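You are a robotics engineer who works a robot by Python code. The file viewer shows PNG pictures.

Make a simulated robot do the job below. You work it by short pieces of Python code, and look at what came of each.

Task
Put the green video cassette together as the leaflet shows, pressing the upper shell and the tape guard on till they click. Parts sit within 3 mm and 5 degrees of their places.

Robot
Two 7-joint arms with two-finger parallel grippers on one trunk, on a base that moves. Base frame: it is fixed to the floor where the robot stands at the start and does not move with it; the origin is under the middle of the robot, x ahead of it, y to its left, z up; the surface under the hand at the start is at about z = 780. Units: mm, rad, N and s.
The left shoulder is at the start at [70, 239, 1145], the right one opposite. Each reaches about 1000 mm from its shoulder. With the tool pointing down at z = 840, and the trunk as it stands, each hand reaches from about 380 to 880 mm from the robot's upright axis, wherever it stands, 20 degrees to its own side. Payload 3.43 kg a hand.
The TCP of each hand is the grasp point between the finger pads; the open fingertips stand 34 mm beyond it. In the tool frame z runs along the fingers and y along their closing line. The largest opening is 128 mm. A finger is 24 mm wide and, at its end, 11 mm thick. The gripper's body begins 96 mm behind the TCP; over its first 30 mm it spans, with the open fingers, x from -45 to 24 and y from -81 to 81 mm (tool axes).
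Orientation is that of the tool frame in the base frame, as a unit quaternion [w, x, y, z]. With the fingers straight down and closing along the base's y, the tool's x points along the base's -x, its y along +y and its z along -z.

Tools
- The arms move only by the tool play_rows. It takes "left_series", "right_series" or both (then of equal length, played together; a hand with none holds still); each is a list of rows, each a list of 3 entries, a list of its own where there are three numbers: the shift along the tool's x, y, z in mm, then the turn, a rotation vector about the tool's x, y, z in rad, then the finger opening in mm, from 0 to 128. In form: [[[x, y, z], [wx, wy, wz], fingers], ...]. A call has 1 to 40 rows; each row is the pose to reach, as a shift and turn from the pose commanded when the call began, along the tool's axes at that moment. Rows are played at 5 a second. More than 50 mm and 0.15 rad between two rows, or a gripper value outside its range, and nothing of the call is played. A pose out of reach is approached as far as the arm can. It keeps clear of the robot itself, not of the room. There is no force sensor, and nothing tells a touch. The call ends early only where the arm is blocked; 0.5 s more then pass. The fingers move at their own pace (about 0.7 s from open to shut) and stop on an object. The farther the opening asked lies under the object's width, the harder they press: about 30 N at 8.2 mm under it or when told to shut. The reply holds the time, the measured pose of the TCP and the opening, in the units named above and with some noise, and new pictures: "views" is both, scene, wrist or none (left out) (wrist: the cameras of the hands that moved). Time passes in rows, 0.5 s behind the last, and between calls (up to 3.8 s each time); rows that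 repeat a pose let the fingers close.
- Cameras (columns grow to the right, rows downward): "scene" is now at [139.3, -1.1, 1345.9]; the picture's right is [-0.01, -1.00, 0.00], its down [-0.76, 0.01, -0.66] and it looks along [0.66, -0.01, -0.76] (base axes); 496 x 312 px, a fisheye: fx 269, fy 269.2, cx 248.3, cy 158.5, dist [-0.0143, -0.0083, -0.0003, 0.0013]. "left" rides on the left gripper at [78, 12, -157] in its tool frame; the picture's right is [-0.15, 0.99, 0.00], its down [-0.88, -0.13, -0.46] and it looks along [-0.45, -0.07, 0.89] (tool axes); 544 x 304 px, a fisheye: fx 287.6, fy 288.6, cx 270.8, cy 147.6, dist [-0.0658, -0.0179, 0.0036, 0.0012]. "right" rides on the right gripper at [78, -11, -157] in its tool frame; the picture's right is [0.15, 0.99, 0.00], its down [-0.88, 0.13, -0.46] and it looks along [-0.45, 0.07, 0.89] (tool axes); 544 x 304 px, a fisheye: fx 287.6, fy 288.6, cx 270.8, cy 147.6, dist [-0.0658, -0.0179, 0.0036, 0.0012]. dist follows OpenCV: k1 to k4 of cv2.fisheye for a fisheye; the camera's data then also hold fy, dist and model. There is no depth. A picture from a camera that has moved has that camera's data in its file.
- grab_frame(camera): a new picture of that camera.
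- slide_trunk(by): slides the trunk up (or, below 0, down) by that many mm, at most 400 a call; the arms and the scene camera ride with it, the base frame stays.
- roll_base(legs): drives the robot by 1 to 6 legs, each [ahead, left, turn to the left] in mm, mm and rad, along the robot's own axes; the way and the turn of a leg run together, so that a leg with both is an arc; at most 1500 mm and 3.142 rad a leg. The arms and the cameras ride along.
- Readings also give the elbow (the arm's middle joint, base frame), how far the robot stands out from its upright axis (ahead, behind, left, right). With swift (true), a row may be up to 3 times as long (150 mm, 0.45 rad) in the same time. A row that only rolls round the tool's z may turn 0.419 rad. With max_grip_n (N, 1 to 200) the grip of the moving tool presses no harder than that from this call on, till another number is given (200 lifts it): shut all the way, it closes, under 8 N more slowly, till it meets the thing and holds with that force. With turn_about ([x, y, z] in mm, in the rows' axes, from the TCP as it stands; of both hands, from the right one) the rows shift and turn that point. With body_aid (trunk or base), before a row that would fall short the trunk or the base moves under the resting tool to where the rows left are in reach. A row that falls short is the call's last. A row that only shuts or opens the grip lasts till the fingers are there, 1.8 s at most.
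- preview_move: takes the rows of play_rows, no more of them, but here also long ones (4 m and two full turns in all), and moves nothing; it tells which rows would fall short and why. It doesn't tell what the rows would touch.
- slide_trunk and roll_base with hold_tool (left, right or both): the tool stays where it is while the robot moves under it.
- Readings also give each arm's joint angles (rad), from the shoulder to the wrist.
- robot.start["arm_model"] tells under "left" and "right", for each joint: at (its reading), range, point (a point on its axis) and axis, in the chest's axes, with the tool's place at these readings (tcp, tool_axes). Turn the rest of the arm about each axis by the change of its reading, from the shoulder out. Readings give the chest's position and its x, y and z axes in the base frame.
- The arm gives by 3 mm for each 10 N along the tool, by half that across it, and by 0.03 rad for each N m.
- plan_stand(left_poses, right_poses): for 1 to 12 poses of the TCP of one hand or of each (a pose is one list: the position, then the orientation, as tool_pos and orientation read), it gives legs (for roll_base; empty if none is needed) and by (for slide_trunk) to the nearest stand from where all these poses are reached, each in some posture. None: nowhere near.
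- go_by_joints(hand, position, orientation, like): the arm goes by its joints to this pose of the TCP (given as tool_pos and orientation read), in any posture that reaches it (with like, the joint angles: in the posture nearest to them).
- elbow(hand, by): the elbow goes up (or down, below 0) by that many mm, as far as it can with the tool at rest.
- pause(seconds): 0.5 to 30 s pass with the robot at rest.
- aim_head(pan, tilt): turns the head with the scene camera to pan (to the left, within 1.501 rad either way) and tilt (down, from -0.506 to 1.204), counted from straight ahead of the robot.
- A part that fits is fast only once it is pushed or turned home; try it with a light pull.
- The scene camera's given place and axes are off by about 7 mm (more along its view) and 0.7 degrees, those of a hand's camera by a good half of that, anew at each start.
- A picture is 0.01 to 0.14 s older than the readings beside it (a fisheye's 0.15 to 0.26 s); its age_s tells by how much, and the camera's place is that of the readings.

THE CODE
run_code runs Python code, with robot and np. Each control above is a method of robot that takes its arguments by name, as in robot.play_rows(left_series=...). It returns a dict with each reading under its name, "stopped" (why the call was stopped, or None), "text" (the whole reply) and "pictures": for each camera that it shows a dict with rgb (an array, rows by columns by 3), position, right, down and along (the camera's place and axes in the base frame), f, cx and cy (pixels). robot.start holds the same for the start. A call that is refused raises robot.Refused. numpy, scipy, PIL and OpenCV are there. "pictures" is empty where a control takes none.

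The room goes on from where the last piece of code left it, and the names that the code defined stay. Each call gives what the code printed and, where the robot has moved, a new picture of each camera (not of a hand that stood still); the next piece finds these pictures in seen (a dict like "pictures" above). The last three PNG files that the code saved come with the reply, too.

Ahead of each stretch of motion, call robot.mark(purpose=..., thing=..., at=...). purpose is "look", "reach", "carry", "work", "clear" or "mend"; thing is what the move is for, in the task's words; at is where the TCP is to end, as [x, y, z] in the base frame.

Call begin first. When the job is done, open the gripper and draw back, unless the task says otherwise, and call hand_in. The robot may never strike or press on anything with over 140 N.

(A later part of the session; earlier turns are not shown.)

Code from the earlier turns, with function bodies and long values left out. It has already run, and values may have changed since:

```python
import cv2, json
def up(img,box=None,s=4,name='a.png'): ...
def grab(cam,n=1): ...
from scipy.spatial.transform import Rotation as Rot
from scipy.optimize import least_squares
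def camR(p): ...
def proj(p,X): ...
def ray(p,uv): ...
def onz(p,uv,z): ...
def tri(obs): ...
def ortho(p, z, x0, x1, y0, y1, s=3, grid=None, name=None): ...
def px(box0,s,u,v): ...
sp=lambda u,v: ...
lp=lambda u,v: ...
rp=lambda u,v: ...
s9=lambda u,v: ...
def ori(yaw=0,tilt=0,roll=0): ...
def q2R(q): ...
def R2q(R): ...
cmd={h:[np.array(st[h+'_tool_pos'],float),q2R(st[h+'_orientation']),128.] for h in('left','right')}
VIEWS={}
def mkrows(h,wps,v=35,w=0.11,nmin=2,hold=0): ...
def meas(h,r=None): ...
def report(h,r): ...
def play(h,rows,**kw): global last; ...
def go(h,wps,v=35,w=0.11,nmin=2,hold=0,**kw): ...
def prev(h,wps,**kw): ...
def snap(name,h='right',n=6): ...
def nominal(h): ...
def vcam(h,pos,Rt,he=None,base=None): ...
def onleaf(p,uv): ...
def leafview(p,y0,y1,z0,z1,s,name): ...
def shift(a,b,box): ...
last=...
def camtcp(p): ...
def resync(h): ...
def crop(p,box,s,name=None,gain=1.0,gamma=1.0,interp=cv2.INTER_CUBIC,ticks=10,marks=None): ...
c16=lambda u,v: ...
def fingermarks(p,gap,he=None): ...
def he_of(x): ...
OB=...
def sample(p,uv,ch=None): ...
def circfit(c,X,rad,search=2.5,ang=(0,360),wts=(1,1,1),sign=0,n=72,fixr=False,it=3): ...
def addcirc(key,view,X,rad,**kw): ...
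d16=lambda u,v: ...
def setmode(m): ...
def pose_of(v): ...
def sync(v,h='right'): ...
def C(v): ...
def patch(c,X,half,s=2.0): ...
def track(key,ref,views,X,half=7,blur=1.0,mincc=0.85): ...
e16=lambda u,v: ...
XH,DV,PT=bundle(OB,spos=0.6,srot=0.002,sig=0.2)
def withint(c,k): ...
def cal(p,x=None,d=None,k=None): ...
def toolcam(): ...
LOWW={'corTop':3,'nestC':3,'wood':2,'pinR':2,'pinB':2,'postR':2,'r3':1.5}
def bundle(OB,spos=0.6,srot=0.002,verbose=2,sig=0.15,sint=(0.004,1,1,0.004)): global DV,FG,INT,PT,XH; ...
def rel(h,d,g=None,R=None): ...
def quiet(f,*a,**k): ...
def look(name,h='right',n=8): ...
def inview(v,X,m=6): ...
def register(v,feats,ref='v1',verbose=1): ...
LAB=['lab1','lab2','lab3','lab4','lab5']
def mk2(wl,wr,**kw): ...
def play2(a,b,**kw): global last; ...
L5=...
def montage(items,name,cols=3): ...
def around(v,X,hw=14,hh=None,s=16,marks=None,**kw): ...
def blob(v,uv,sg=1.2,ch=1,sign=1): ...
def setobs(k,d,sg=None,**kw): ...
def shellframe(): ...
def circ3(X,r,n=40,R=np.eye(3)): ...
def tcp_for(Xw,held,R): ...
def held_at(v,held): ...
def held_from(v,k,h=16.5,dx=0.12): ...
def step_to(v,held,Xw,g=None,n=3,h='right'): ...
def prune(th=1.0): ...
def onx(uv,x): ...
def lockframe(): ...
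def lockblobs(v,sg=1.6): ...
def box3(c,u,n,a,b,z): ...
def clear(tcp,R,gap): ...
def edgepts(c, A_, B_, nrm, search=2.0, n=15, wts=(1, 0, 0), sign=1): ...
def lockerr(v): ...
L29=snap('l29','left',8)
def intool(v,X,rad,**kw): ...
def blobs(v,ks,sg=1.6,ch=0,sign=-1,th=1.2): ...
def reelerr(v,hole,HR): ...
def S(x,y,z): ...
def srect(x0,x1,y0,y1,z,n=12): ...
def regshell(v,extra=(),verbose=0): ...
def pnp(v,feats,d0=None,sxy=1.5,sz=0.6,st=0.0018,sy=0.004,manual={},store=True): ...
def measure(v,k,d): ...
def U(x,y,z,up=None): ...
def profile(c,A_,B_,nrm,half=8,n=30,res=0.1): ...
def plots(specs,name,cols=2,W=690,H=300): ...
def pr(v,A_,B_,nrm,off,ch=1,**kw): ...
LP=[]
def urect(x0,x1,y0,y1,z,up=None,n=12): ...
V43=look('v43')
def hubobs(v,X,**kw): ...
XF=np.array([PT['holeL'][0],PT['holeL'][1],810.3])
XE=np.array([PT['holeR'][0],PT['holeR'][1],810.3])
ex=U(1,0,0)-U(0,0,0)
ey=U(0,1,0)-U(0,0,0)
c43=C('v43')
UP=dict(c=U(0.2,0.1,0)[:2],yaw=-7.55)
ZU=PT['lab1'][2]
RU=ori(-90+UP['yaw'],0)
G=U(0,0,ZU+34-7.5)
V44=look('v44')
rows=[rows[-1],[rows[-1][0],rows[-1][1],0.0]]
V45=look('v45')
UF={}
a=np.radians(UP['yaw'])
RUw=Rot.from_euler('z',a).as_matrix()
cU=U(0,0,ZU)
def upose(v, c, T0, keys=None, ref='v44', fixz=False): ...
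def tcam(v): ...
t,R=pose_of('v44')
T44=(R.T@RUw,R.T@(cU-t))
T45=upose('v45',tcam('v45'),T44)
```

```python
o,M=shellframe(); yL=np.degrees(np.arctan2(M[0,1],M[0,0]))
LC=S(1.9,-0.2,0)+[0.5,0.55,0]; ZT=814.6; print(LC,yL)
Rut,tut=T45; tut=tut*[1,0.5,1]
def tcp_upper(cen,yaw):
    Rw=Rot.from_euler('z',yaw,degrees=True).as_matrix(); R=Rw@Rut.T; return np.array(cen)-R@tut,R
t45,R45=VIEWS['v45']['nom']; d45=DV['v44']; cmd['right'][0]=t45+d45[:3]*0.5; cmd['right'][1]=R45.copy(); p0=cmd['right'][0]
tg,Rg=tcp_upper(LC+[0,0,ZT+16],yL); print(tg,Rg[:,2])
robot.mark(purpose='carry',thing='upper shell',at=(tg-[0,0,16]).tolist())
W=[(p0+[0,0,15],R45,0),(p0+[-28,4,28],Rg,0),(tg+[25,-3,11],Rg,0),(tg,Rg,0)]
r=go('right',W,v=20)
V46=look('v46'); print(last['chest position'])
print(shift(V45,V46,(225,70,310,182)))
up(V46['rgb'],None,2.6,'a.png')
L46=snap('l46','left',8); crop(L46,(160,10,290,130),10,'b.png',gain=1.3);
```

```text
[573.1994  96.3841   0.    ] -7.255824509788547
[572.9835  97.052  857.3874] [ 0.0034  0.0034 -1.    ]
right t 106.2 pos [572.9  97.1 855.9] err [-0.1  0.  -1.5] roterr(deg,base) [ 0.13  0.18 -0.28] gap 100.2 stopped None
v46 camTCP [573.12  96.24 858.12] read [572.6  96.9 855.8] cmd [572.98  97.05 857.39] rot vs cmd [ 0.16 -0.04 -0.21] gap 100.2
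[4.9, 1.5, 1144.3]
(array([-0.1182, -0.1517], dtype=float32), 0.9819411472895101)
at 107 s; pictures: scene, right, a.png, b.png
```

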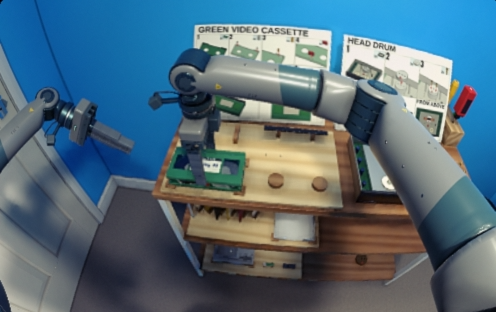

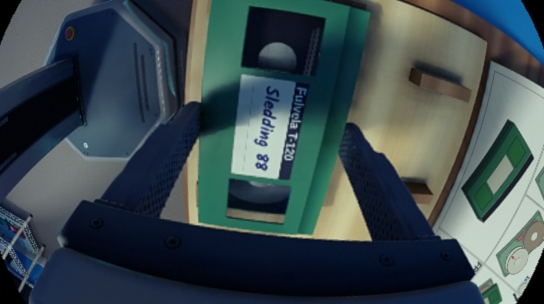

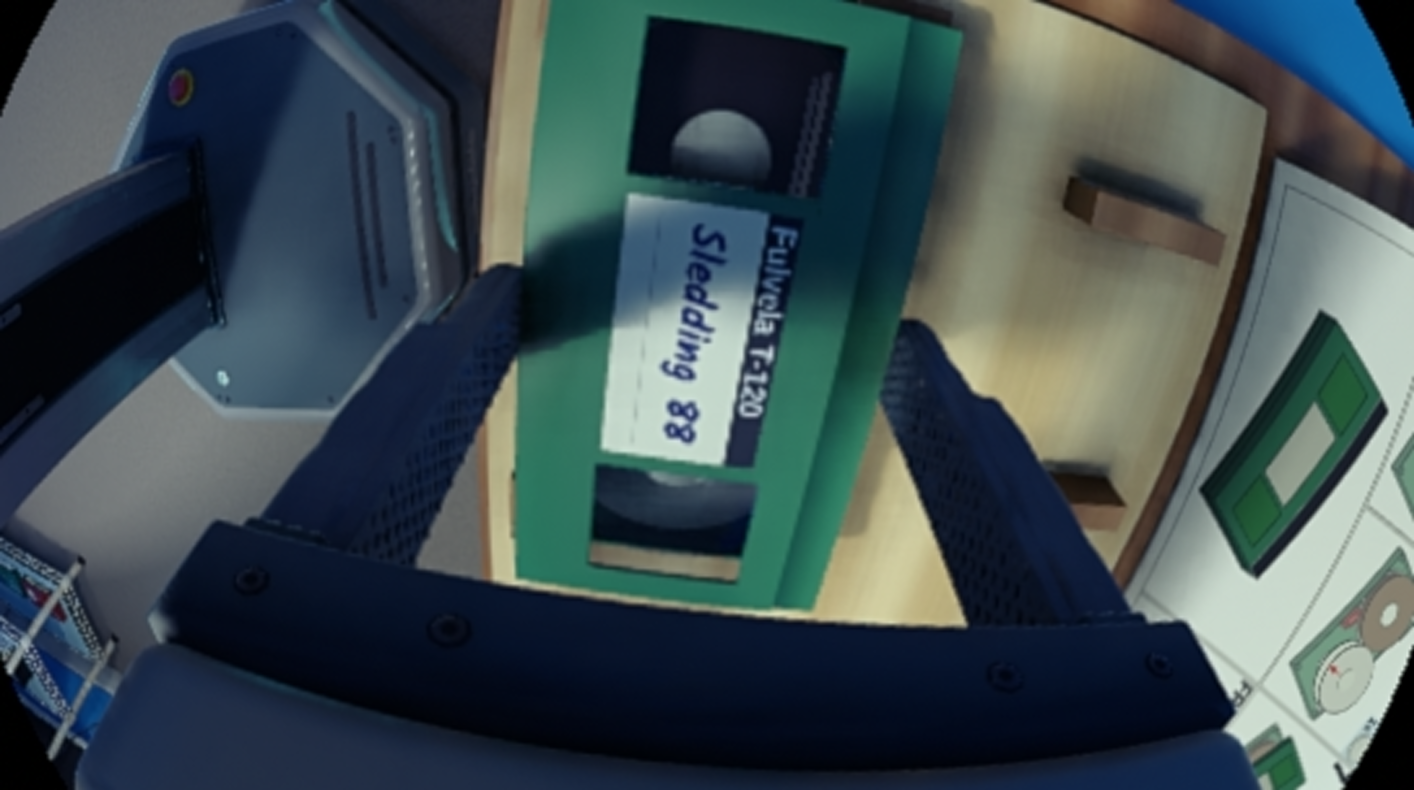

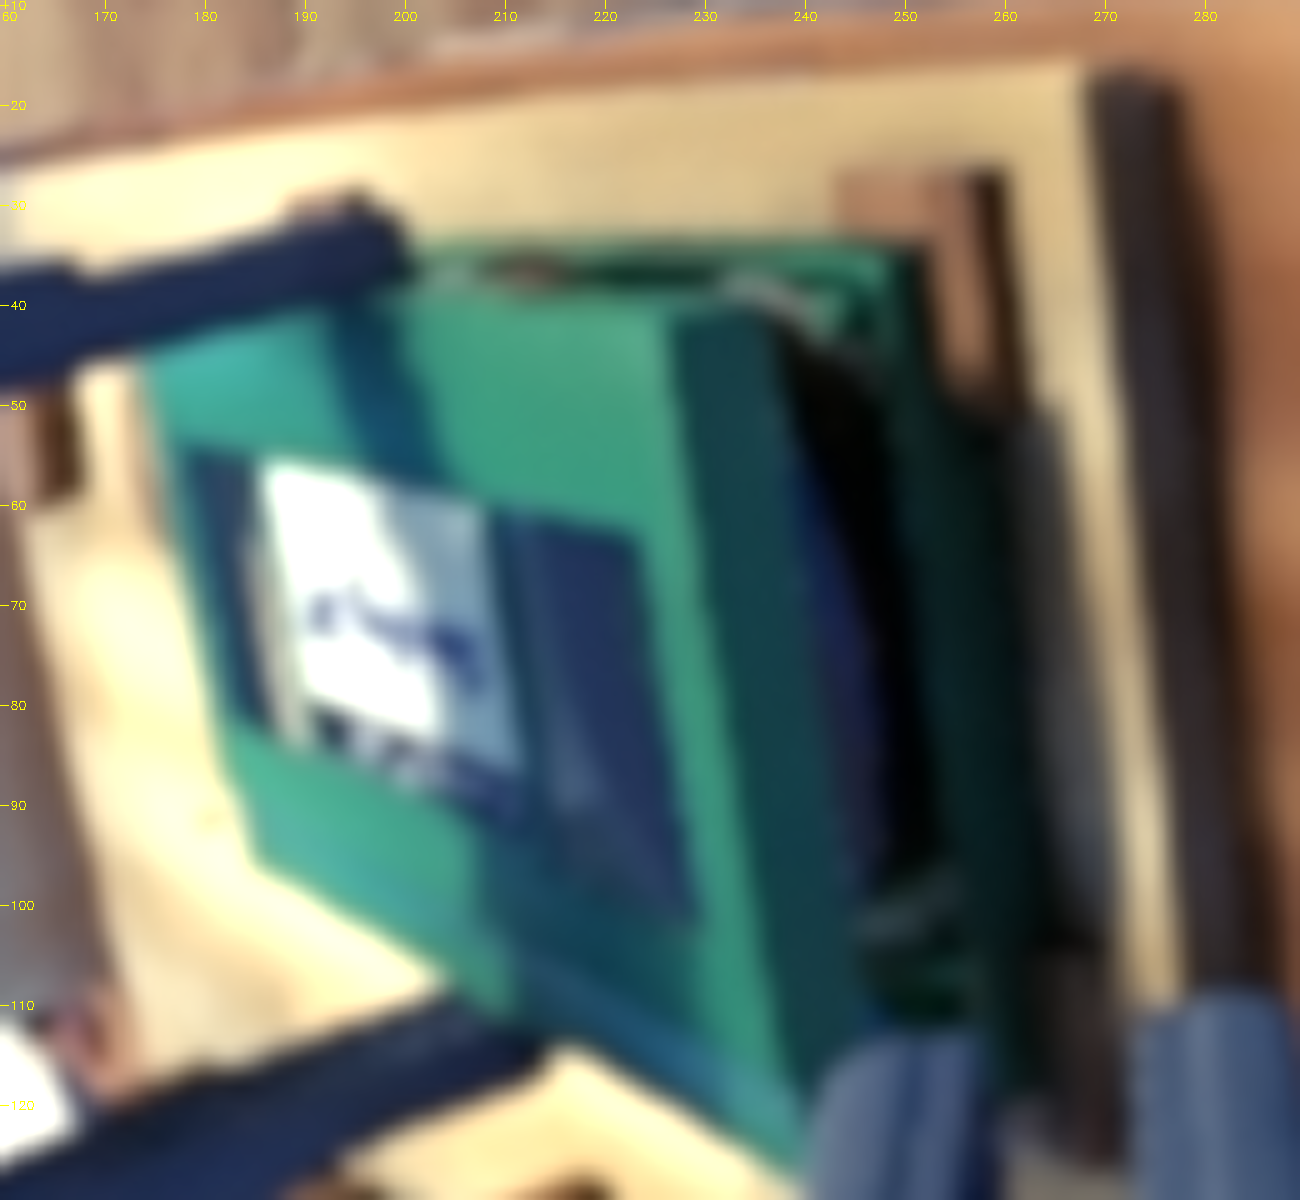

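```python
LPn=np.array(LP); 
nL=np.array([1,-0.127,-0.5]); nL/=np.linalg.norm(nL)
e1=np.cross(nL,[0,0,1]); e1/=np.linalg.norm(e1); e2=np.cross(e1,nL); L0p=LPn.mean(0)
def onplane(c,uv): d=ray(c,uv); return c['position']+d*((L0p-c['position'])@nL)/(d@nL)
def ppatch(c,X,half,s=1.5):
    n=int(half*s); t=np.arange(-n,n+1)/s; A_,B_=np.meshgrid(t,t,indexing='ij'); uv=proj(c,X+A_[...,None]*e1+B_[...,None]*e2)
    ok=uv[...,0].min()>0 and uv[...,1].min()>0 and uv[...,0].max()<543 and uv[...,1].max()<245
    return cv2.GaussianBlur(sample(c,uv).mean(-1).astype(np.float32),(0,0),1.5),ok
def pmatch(ref,c,X,Xg=None,half=9,mincc=0.93):
    Xg=X if Xg is None else Xg
    a,_=ppatch(C(ref),X,half); b,ok=ppatch(c,Xg,half+6)
    if not ok: return None
    a=np.ascontiguousarray(a[2:-2,2:-2]); off=(b.shape[0]-a.shape[0])/2; m=cv2.matchTemplate(b,a,cv2.TM_CCOEFF_NORMED); i,j=np.unravel_index(m.argmax(),m.shape); w=np.array([[1,0,j],[0,1,i]],np.float32)
    try: cc,w=cv2.findTransformECC(a,b,w,cv2.MOTION_TRANSLATION,(3,100,1e-6),None,1)
    except Exception: return None
    return proj(c,Xg+(w[1,2]-off)/1.5*e1+(w[0,2]-off)/1.5*e2) if cc>mincc else None
LF={}
for k,uv in dict(lf1=(511,125.7),lf2=(527.5,167.3),lf3=(503,156),lf4=(483,190),lf5=(454,174),lf6=(479,175)).items():
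    X=onplane(C('v38'),uv); LF[k]=X; OB[k]=[('v38',np.array(uv,float))]; PT[k]=X.copy()
    for v in('v1','v39','v40','v41','v42','v43','v44','v46'):
        u_=pmatch('v38',C(v),X)
        if u_ is not None: OB[k].append((v,u_))
    print(k,[v for v,_ in OB[k]])
for v in('v40','v41','v42'):
    for k in('lab1','lab3','lab4','lab5'):
        u_=measure(v,k,DV[v]); setobs(k,{v:u_})
PT['hubF2']=np.array([576.59,141.75,810.1]); OB['hubF2']=[]
for v in('v39','v40','v41','v42','v43','v44'): quiet(addcirc,'hubF2',v,PT['hubF2'],13.6,wts=(1,1,1),sign=-1)
addcirc('hubF2','v46',PT['hubF2'],13.6,wts=(1,1,1),sign=-1,ang=(-35,200))
for k,old in(('nLa','sLa'),('nLb','sLb'),('nL','sL'),('nR','sR')):
    PT[k]=PT[old]+[0.5,0.6,0]; LOWW[k]=2; OB[k]=[]
    for v in('v39','v40','v41','v42')+(('v43','v44') if k!='nR' else ()):
        uv=proj(C(v),PT[k]); setobs(k,{v:blob(v,uv,1.5 if 'a' in k or 'b' in k else 1.3,ch=0,sign=-1)})
bundle(OB,verbose=1); prune(0.8); bundle(OB,verbose=1)
for k in list(LF)+['hubF2','nLa','nLb','nL','nR']: print(k,PT[k].round(2),{v:round(float(np.linalg.norm(proj(C(v),PT[k])-uv)),2) for v,uv in OB[k]})
for k,old in(('nLa','sLa'),('nLb','sLb'),('nL','sL'),('nR','sR'),('hubF2','holeL')): print(k,(PT[k]-PT[old]).round(2))
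print('v46',pose_of('v46')[0],DV['v46'])
montage([around('v46',PT['hubF2'],hw=45,hh=30,s=7,gain=2.2,marks=[circ3(PT['hubF2'],13.6)]),around('v46',[562,15,800],hw=45,hh=30,s=7,gain=2.2,marks=[srect(-48.2,53,-93.3,92.9,802.8)+[0.5,0.55,0],circ3([565.6,50.9,794.3],43.4)])],'a.png',2)
```

```text
lf1 ['v38', 'v1', 'v39', 'v40', 'v41', 'v42', 'v43', 'v44', 'v46']
lf2 ['v38', 'v1', 'v39', 'v40', 'v41', 'v42', 'v43', 'v44']
lf3 ['v38', 'v1', 'v39', 'v40', 'v41', 'v42', 'v43', 'v44', 'v46']
lf4 ['v38', 'v39', 'v44', 'v46']
lf5 ['v38', 'v39', 'v40', 'v41', 'v42', 'v46']
lf6 ['v38', 'v1', 'v39', 'v40', 'v41', 'v42', 'v46']
hubF2 v46 [576.04 141.35 810.1 ] r 13.47 res 0.07 72 [276.77  60.7 ]
he [-0.01  0.58  4.57] [0.03 0.13 0.09] fg [ 1.49 -0.63] int [-0.0017  0.3855 -0.2811  0.0007] sd [0.42 0.22 0.66] [0.1  0.09 0.06] [0.0021 0.385  0.2821 0.0012] cost 353.7
prune lf4 ['v38', 'v39', 'v44', 'v46']
prune lf6 ['v1']
he [0.11 0.57 4.33] [0.02 0.13 0.09] fg [ 1.5  -0.63] int [-0.0007  0.3913 -0.2569  0.0001] sd [0.42 0.22 0.65] [0.1  0.09 0.06] [0.002  0.3837 0.2811 0.0012] cost 143.2
lf1 [813.9  113.84 817.52] {'v38': 0.04, 'v1': 0.08, 'v39': 0.03, 'v40': 0.02, 'v41': 0.02, 'v42': 0.04, 'v43': 0.21, 'v44': 0.15, 'v46': 0.03}
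lf2 [836.36  91.15 859.84] {'v38': 0.08, 'v1': 0.11, 'v39': 0.05, 'v40': 0.05, 'v41': 0.07, 'v42': 0.09, 'v43': 0.12, 'v44': 0.14}
lf3 [817.07  78.89 827.86] {'v38': 0.08, 'v1': 0.11, 'v39': 0.09, 'v40': 0.05, 'v41': 0.01, 'v42': 0.02, 'v43': 0.13, 'v44': 0.04, 'v46': 0.04}
lf4 [823.57  29.6  828.59] {}
lf5 [792.41  22.1  795.77] {'v38': 0.34, 'v39': 0.06, 'v40': 0.03, 'v41': 0.2, 'v42': 0.16, 'v46': 0.13}
lf6 [807.48  41.97 818.41] {'v38': 0.03, 'v39': 0.02, 'v40': 0.01, 'v41': 0.03, 'v42': 0.05, 'v46': 0.07}
hubF2 [576.34 141.82 810.83] {'v39': 0.03, 'v40': 0.04, 'v41': 0.02, 'v42': 0.03, 'v43': 0.03, 'v44': 0.04, 'v46': 0.01}
nLa [531.84 109.8  809.64] {'v39': 0.03, 'v40': 0.06, 'v41': 0.03, 'v42': 0.02, 'v43': 0.03, 'v44': 0.04}
nLb [529.95  94.04 809.49] {'v39': 0.14, 'v40': 0.28, 'v41': 0.07, 'v42': 0.07, 'v43': 0.06, 'v44': 0.01}
nL [623.63 168.6  809.86] {'v39': 0.16, 'v40': 0.25, 'v41': 0.19, 'v42': 0.34, 'v43': 0.16, 'v44': 0.09}
nR [603.77  14.34 810.66] {'v39': 0.05, 'v40': 0.17, 'v41': 0.11, 'v42': 0.22}
nLa [0.85 0.99 0.32]
nLb [0.93 0.94 0.14]
nL [0.1  0.5  0.14]
nR [0.13 1.   0.49]
hubF2 [-0.21 -0.08 18.82]
v46 [573.1854  96.8555 856.8594] [ 0.3248  0.2855 -0.1021 -0.0004  0.      0.0004]
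at 107 s; pictures: a.png
```

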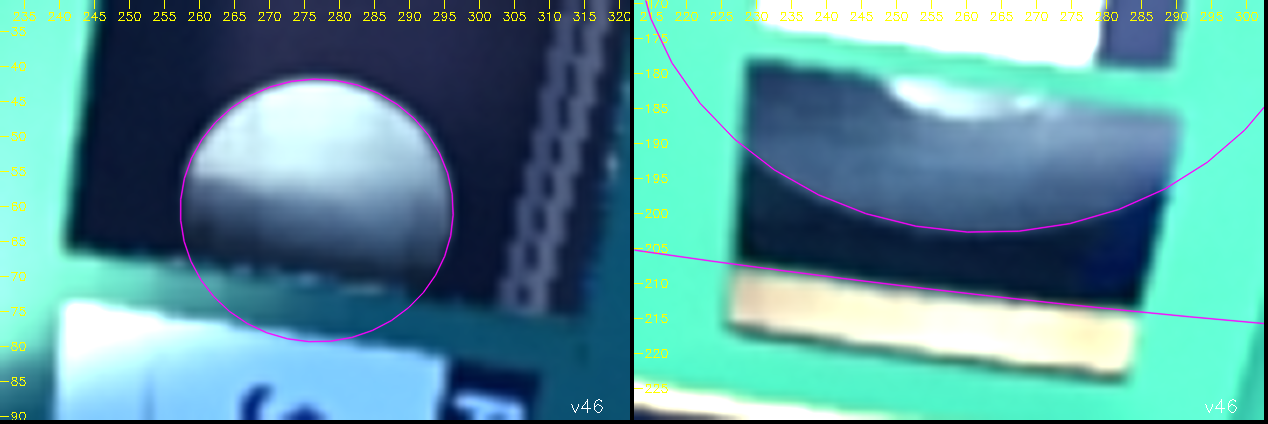

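```python
o,M=shellframe(); sx,sy_=M[0],M[1]; ZW=803.0
def em(v,A_,B_,n_,sign): 
    e_=edgepts(C(v),A_,B_,n_,search=3,n=9,wts=(1,0,0),sign=sign); return round(float(np.median(e_)),2)
print('near top y20..55 ',{v:em(v,S(-48,20,ZW),S(-48,55,ZW),sx,-1) for v in('v13','v15','v19','v21','v3','v43','v44','v45')})
print('near top y-25..-5',{v:em(v,S(-48,-28,ZW),S(-48,-14,ZW),sx,-1) for v in('v13','v15','v19','v21','v38','v39','v40','v41','v42','v43','v44')})
print('near top y-65..-35',{v:em(v,S(-48,-65,ZW),S(-48,-35,ZW),sx,-1) for v in('v13','v15','v19','v21','v38','v43','v44')})
print('right top',{v:em(v,S(-18,-93,ZW),S(18,-93,ZW),sy_,-1) for v in('v5','v6','v7','v26','v32','v33','v34','v35','v40','v41','v42','v46')})
print('far sill y 0..45',{v:em(v,S(52,5,794),S(52,45,794),sx,1) for v in('v5','v13','v19','v21','v38','v39','v40','v41','v42')})
print('far sill y -30..-5',{v:em(v,S(52,-30,794),S(52,-5,794),sx,1) for v in('v5','v6','v13','v19','v21','v38')})
ZU=PT['lab1'][2]; print(ZU, pose_of('v44')[0], PT['hubE'], PT['r1'])
t,R=pose_of('v46'); print('upper centre now',t+R@tut,'yaw',np.degrees(np.arctan2((R@Rut)[1,0],(R@Rut)[0,0])),'normal',(R@Rut)[:,2],'old lower centre',S(1.9,-0.2,0),np.degrees(np.arctan2(M[0,1],M[0,0])))
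```

```text
near top y20..55  {'v13': -0.25, 'v15': -0.28, 'v19': -0.3, 'v21': -0.51, 'v3': -0.05, 'v43': -0.01, 'v44': -0.08, 'v45': -0.18}
near top y-25..-5 {'v13': -0.35, 'v15': -0.31, 'v19': -0.49, 'v21': -0.48, 'v38': -0.42, 'v39': -0.19, 'v40': -0.35, 'v41': -0.22, 'v42': 1.27, 'v43': 0.29, 'v44': 0.2}
near top y-65..-35 {'v13': -0.24, 'v15': -0.24, 'v19': -0.45, 'v21': 1.25, 'v38': -0.38, 'v43': -0.0, 'v44': 0.26}
right top {'v5': 0.35, 'v6': 0.29, 'v7': 0.34, 'v26': 0.05, 'v32': 0.28, 'v33': 0.29, 'v34': 0.33, 'v35': -0.24, 'v40': 0.27, 'v41': 0.06, 'v42': 0.14, 'v46': -0.18}
far sill y 0..45 {'v5': 0.57, 'v13': 0.76, 'v19': 0.96, 'v21': 0.85, 'v38': 0.92, 'v39': 1.02, 'v40': 1.06, 'v41': 1.16, 'v42': 1.1}
far sill y -30..-5 {'v5': 0.62, 'v6': 0.82, 'v13': 0.91, 'v19': 0.97, 'v21': 0.85, 'v38': 1.01}
815.5723658891845 [719.2807  76.0924 842.4243] [ 626.6694 -204.7338  810.6634] [631.9278 -57.904  808.0574]
upper centre now [573.3663  96.244  830.0704] yaw -7.481585300108704 normal [ 0.0012 -0.0021  1.    ] old lower centre [572.6054  95.8408   0.    ] -7.255471882697102
at 107 s; pictures: none, as the robot has not moved
```

```python
ZB=PT['hubE'][2]-19.5; print('board',ZB)
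specs=[('far bottom R y 5..45',[pr(v,S(52,5,ZB),S(52,45,ZB),sx,52,ch=0,half=6) for v in('v43','v44','v45')]),
('far bottom G y 5..45',[pr(v,S(52,5,ZB),S(52,45,ZB),sx,52,ch=1,half=6) for v in('v43','v44','v45')]),
('far wall top G y 56..66 z803',[pr(v,S(51,57,803),S(51,66,803),sx,51,ch=1,half=6) for v in('v43','v44','v5','v13','v39','v41','v6')]),
('near wall top G z803',[pr(v,S(-47,20,803),S(-47,50,803),sx,-47,ch=1,half=6) for v in('v43','v26','v28','v13','v21','v32')])]
plots(specs,'a.png')
```

```text
board 791.1633720796211
at 107 s; pictures: a.png
```

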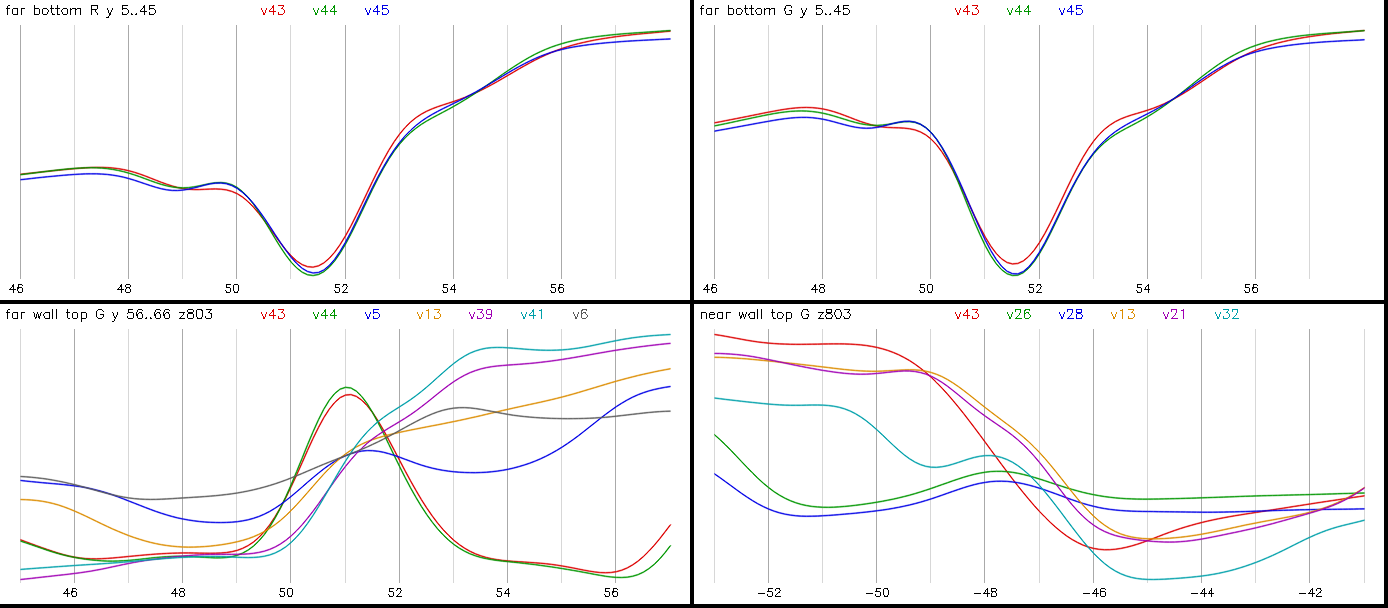

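```python
LC=S(1.9,-0.15,0)+[0.05,0.05,0]; yL=np.degrees(np.arctan2(M[0,1],M[0,0]))
def uppererr(v):
    t,R=pose_of(v); cen=t+R@tut; Ru=R@Rut; ya=np.degrees(np.arctan2(Ru[1,0],Ru[0,0])); e=cen-LC
    print(v,'upper: dx,dy (shell frame)',(M@e)[:2].round(2),'top z',cen[2].round(2),'dyaw',round(ya-yL,2),'normal',Ru[:,2].round(4)); return e,ya-yL
def regtop(v):
    for it in range(2):
        quiet(addcirc,'hubF2',v,PT['hubF2'],13.6,wts=(1,1,1),sign=-1,ang=(-20,185))
        for k in('lf1','lf3','lf5','lf6','lf2'):
            Xr=onplane(C('v38'),dict(OB[k])['v38']); u_=pmatch('v38',C(v),Xr,PT[k])
            if u_ is not None: setobs(k,{v:u_})
        bundle(OB,verbose=0)
    prune(0.8); print(v,'pose',pose_of(v)[0].round(2),'corr',DV[v][:3].round(2),np.degrees(DV[v][3:]).round(2),[k for k in OB if v in dict(OB[k])],'slip',shift(V45,VIEWS[v],(225,70,310,182))[0].round(2))
e,dy=uppererr('v46'); sync('v46')
tg,Rg=tcp_upper(LC+[0,0,820],yL)
r=go('right',[(tg+[0,0,4],Rg,0),(tg,Rg,0)],v=4)
V47=look('v47'); print(last['chest position']); regtop('v47'); o,M=shellframe(); LC=S(1.9,-0.15,0)+[0.05,0.05,0]; e,dy=uppererr('v47')
L47=snap('l47','left',8); crop(L47,(160,10,290,130),10,'b.png',gain=1.3);
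S47=snap('s47','scene',8); crop(S47,(155,135,260,200),12,'c.png',gain=1.2);
```

```text
v46 upper: dx,dy (shell frame) [0.66 0.39] top z 830.07 dyaw -0.23 normal [ 0.0012 -0.0021  1.    ]
right t 108.3 pos [571.4  96.2 846.1] err [-1.  -0.4 -0.7] roterr(deg,base) [-0.06 -0.14  0.12] gap 100.2 stopped None
v47 camTCP [571.92  95.44 847.19] read [571.5  96.1 846.2] cmd [572.45  96.61 846.79] rot vs cmd [ 0.04 -0.21  0.1 ] gap 100.2
[4.9, 1.5, 1144.3]
v47 pose [571.62  96.44 846.9 ] corr [-0.09  0.67  0.21] [-0.02 -0.03  0.04] ['lf1', 'lf3', 'lf5', 'lf6', 'hubF2'] slip [-0.15 -0.15]
v47 upper: dx,dy (shell frame) [-0.66 -0.25] top z 820.11 dyaw 0.14 normal [-0.0036  0.0005  1.    ]
at 109 s; pictures: scene, right, b.png, c.png
```

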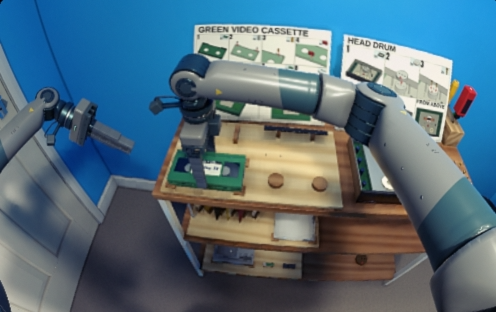

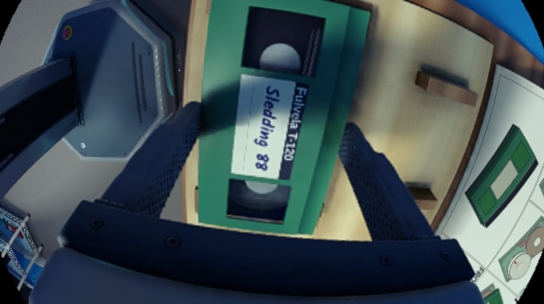

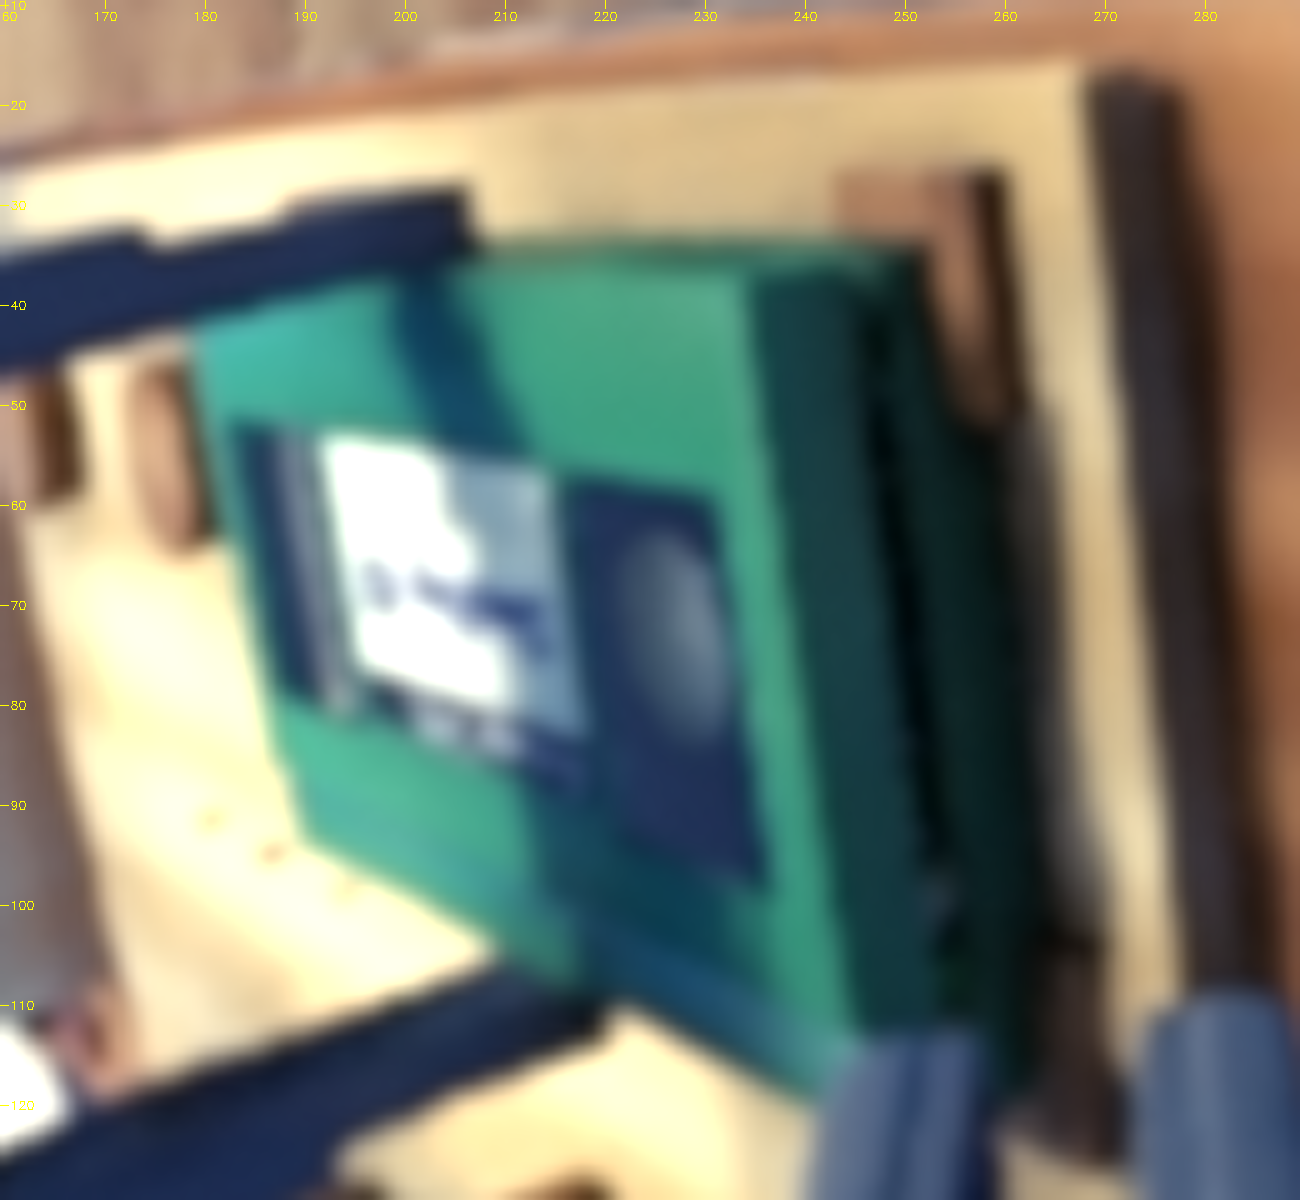

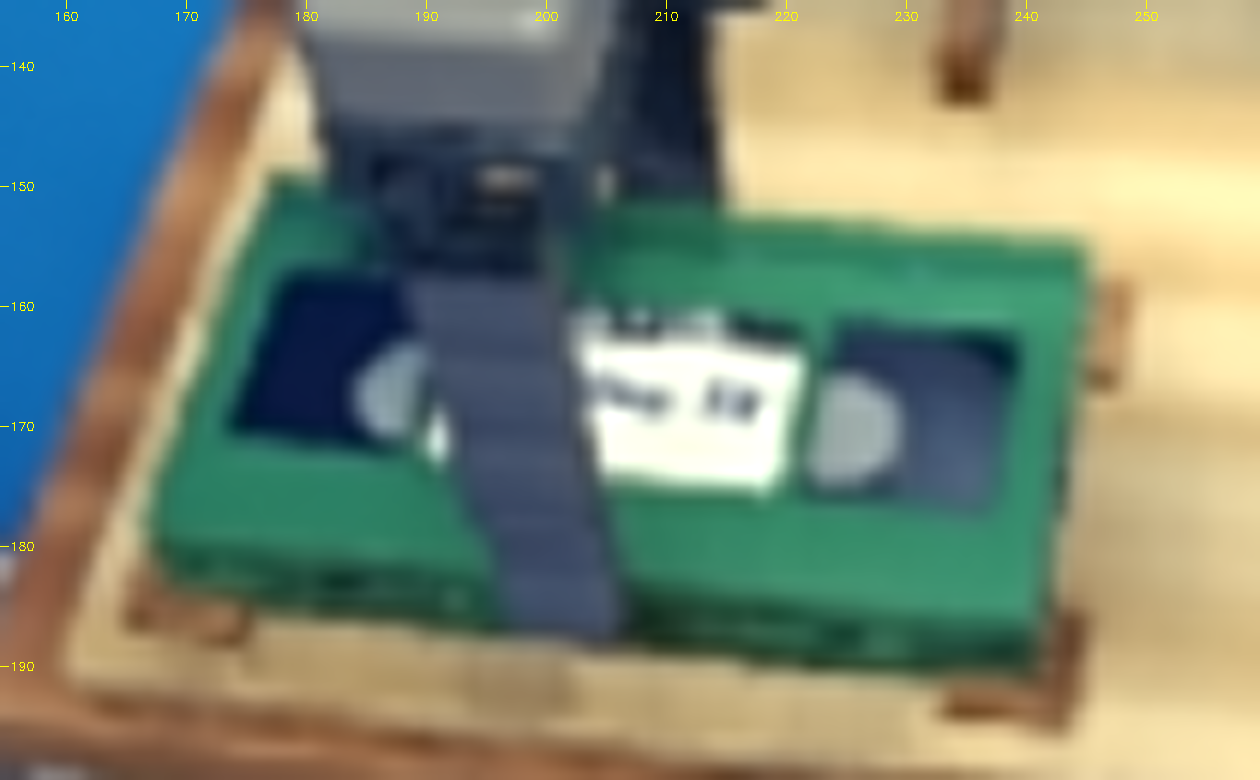

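```python
sync('v47'); Rt_=cmd['right'][1]
rows=[[(Rt_.T@np.array([-e[0]*0.75,-e[1]*0.75,z])).tolist(),[0,0,0],0.] for z in(-0.7,-2,-3.6,-5,-6.1)]
r=play('right',rows)
V48=look('v48'); print(last['chest position']); regtop('v48'); o,M=shellframe(); LC=S(1.9,-0.15,0)+[0.05,0.05,0]; e,dy=uppererr('v48')
L48=snap('l48','left',8); montage([crop(L,(215,20,275,125),10,gain=2.2,gamma=0.8) for L in(L47,L48)],'b.png',2)
```

```text
right t 110.0 pos [572.8  96.3 842.7] err [ 0.7 -0.3  1.9] roterr(deg,base) [-0.1   0.16 -0.03] gap 100.2 stopped None
v48 camTCP [572.26  96.26 842.5 ] read [573.   96.9 842.2] cmd [572.14  96.56 840.8 ] rot vs cmd [-0.1   0.51 -0.1 ] gap 100.2
[4.5, 1.5, 1144.3]
v48 pose [572.78  96.63 842.74] corr [0.15 0.05 0.39] [-0.03 -0.06 -0.  ] ['lf1', 'lf3', 'lf5', 'lf6', 'hubF2'] slip [-0.11 -0.16]
v48 upper: dx,dy (shell frame) [ 0.25 -0.04] top z 815.95 dyaw 0.04 normal [0.0054 0.004  1.    ]
at 111 s; pictures: scene, right, b.png
```

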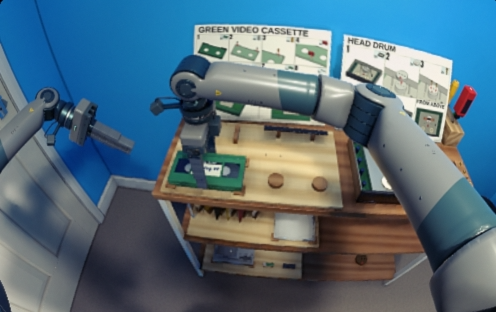

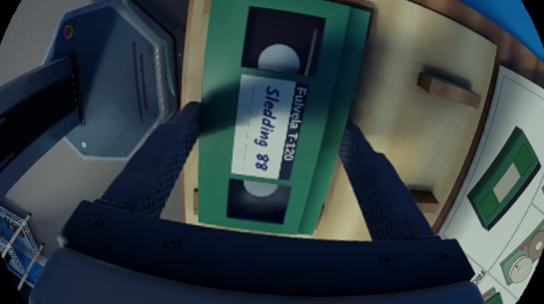

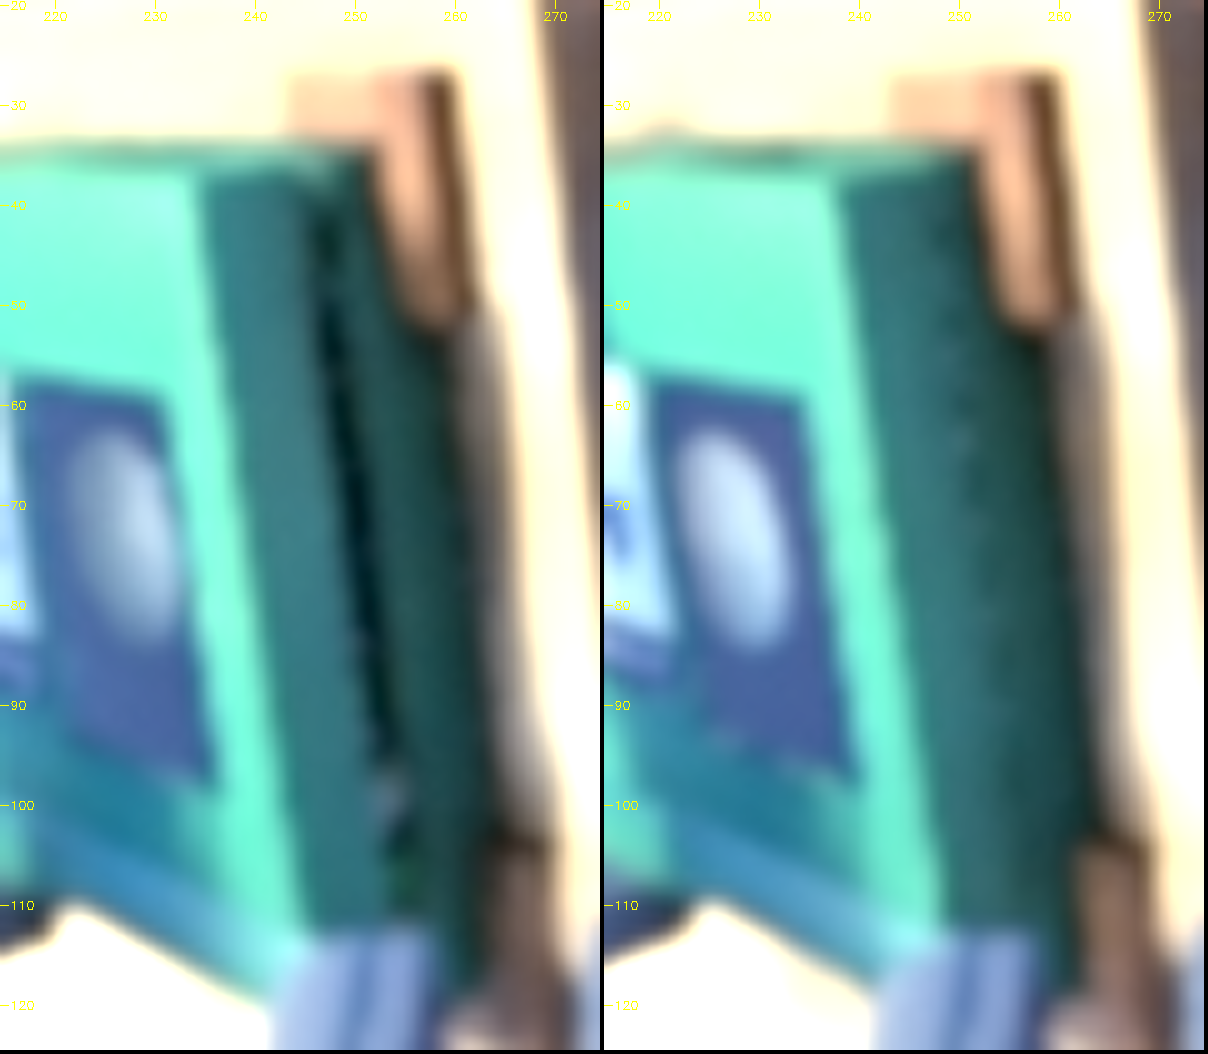

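```python
robot.mark(purpose='work',thing='upper shell',at=(pose_of('v48')[0]-[0,0,1]).tolist())
Rt_=cmd['right'][1]
rows=[[(Rt_.T@np.array([0,0,z])).tolist(),[0,0,0],0.] for z in(-1.5,-3.5,-5.5,-7,-8)]
r=play('right',rows)
V49=look('v49'); print(last['chest position']); regtop('v49'); e,dy=uppererr('v49')
L49=snap('l49','left',8); montage([crop(L,(215,20,275,125),10,gain=2.2,gamma=0.8) for L in(L48,L49)],'b.png',2)
print('left cam: upper',shift(L48,L49,(192,48,222,90)),'static',shift(L48,L49,(252,12,300,55)))
```

```text
right t 111.6 pos [573.   96.9 842.2] err [0.9 0.3 9.4] roterr(deg,base) [-0.07  0.64 -0.1 ] gap 100.2 stopped None
v49 camTCP [572.28  96.31 842.53] read [573.   96.9 842.1] cmd [572.14  96.56 832.8 ] rot vs cmd [-0.05  0.49 -0.1 ] gap 100.2
[4.2, 1.8, 1145.6]
v49 pose [572.76  96.59 842.67] corr [ 0.12 -0.01  0.35] [-0.05 -0.05 -0.01] ['lf1', 'lf3', 'lf5', 'lf6', 'hubF2'] slip [-0.12 -0.13]
v49 upper: dx,dy (shell frame) [ 0.24 -0.04] top z 815.88 dyaw 0.03 normal [0.0054 0.0025 1.    ]
left cam: upper (array([0.2987, 0.3132], dtype=float32), 0.99271259785177) static (array([0.522 , 0.5051], dtype=float32), 0.9862897981869938)
at 112 s; pictures: scene, b.png
```

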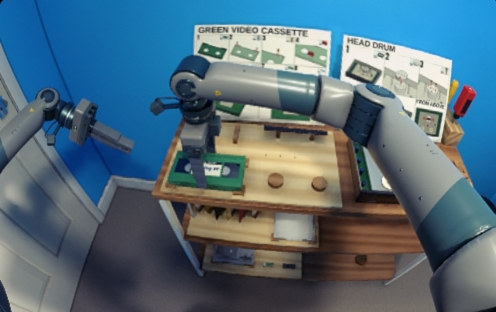

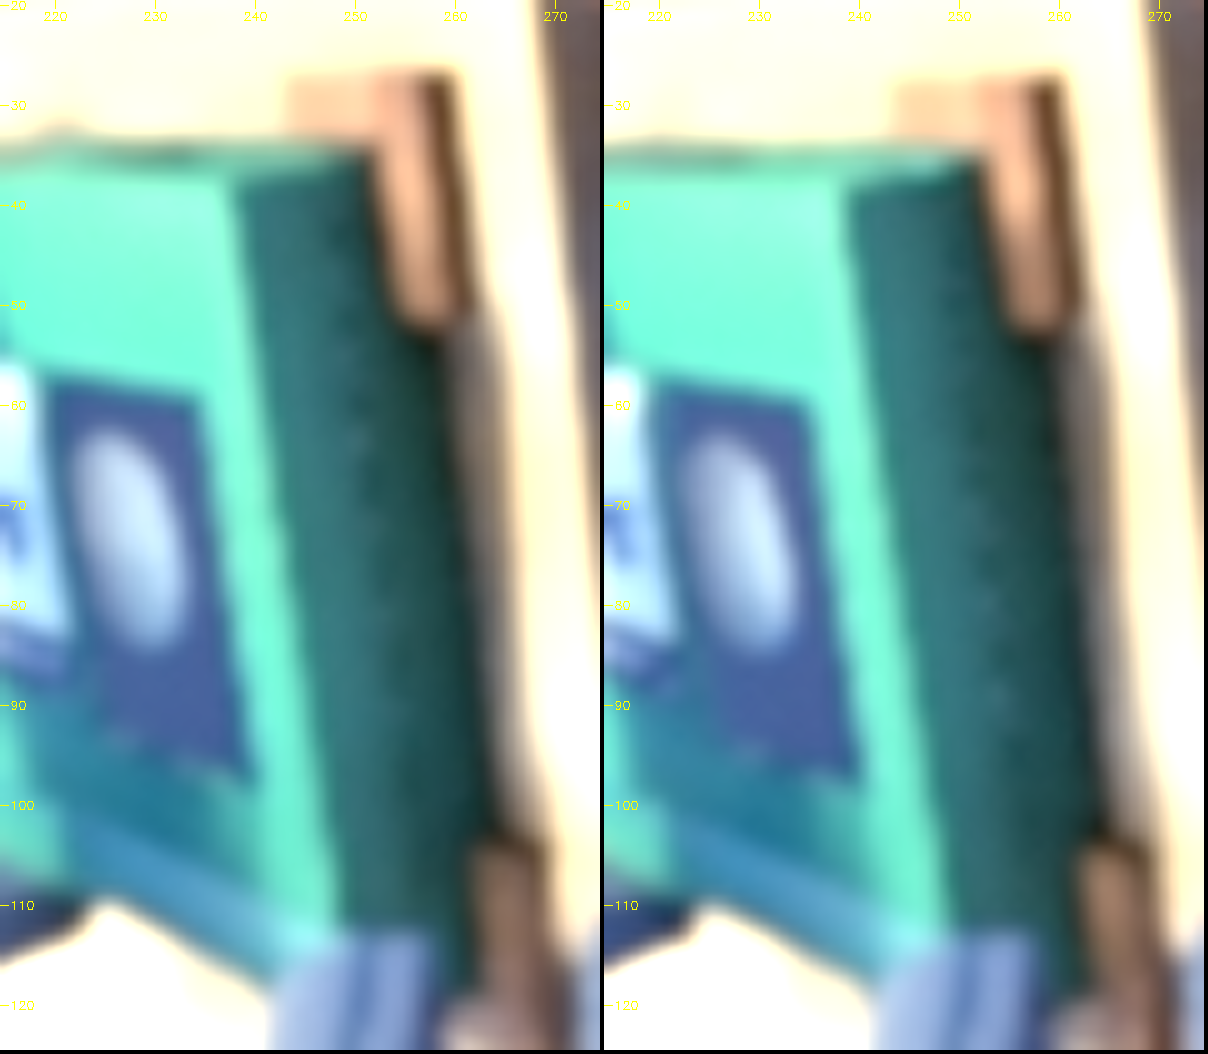

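```python
def lprof(L,v0=58,v1=90,du=0.,dv=0.):
    t=np.arange(-18,14,0.1); vs=np.arange(v0,v1,1.0); uc=250.6+(vs-70)*0.125
    uv=np.stack([uc[:,None]+t[None]+du,np.repeat(vs[:,None]+dv,len(t),1)],-1)
    return t,sample(L,uv).mean(0)
def stat(L): return shift(L5,L,(255,12,300,50))[0]
lst=[]
for nm,L in(('l5',L5),('l29',L29),('l46',L46),('l47',L47),('l48',L48),('l49',L49)):
    s_=stat(L); t,I=lprof(L,du=s_[0],dv=s_[1]); lst.append((nm,t,np.minimum(I[:,1],110))); print(nm,s_)
plots([('G across left face',lst)],'a.png',1,W=1380,H=700)
```

```text
l5 [-0. -0.]
l29 [ 0.1608 -0.115 ]
l46 [ 0.2028 -0.1707]
l47 [ 0.2047 -0.0651]
l48 [0.1252 0.2166]
l49 [0.6865 0.6582]
at 112 s; pictures: a.png
```

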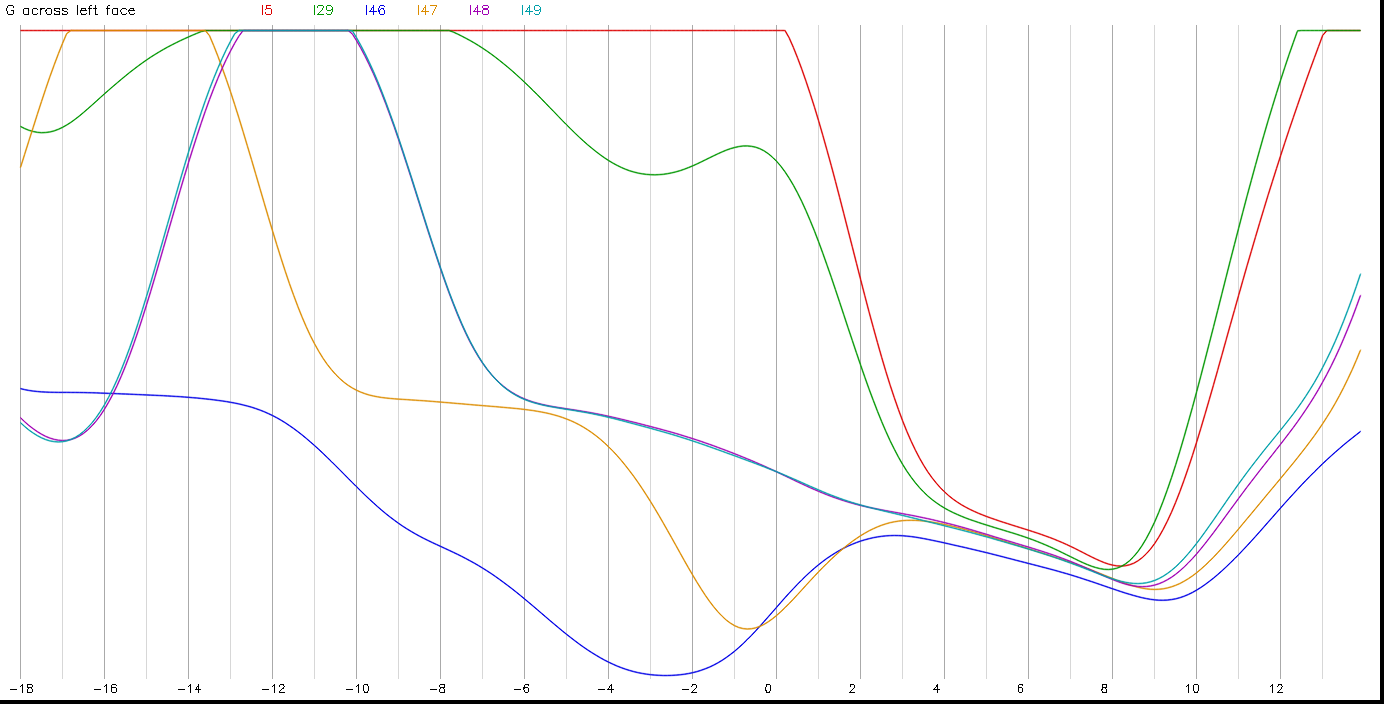

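```python
Rt_=cmd['right'][1]; up_=pose_of('v49')[0][2]-cmd['right'][0][2]; print(up_)
rows=[[(Rt_.T@np.array([0.2,0,z])).tolist(),[0,0,0],0.] for z in(3,6.5,up_-1.3,up_+0.7,up_+2.5)]
r=play('right',rows)
V50=look('v50'); print(last['chest position'])
print('in hand: label',shift(V49,V50,(225,70,310,182))[0],'hub F',shift(V49,V50,(255,38,305,68))[0],'hub E',shift(V49,V50,(240,186,282,202))[0],'leaflet',shift(V49,V50,(465,125,535,225))[0])
L50=snap('l50','left',8); montage([crop(L,(215,20,275,125),10,gain=2.2,gamma=0.8) for L in(L49,L50)],'b.png',2)
lst=[]
for nm,L in(('l47',L47),('l49',L49),('l50',L50)):
    s_=stat(L); t,I=lprof(L,du=s_[0],dv=s_[1]); lst.append((nm,t,np.minimum(I[:,1],110)))
plots([('G across left face',lst)],'a.png',1,W=1380,H=400)
```

```text
9.86593061676183
right t 113.6 pos [572.8  97.1 845.2] err [0.5 0.5 0. ] roterr(deg,base) [ 0.06  0.15 -0.03] gap 100.2 stopped None
v50 camTCP [571.44  95.54 846.39] read [572.9  97.1 845.4] cmd [572.34  96.56 845.17] rot vs cmd [-0.   -0.1  -0.01] gap 100.2
[4.2, 2.2, 1147.0]
in hand: label [-0.0189  0.0189] hub F [-0.0275 -0.0291] hub E [0.0216 0.0028] leaflet [-2.0609 -2.3022]
at 114 s; pictures: scene, b.png, a.png
```

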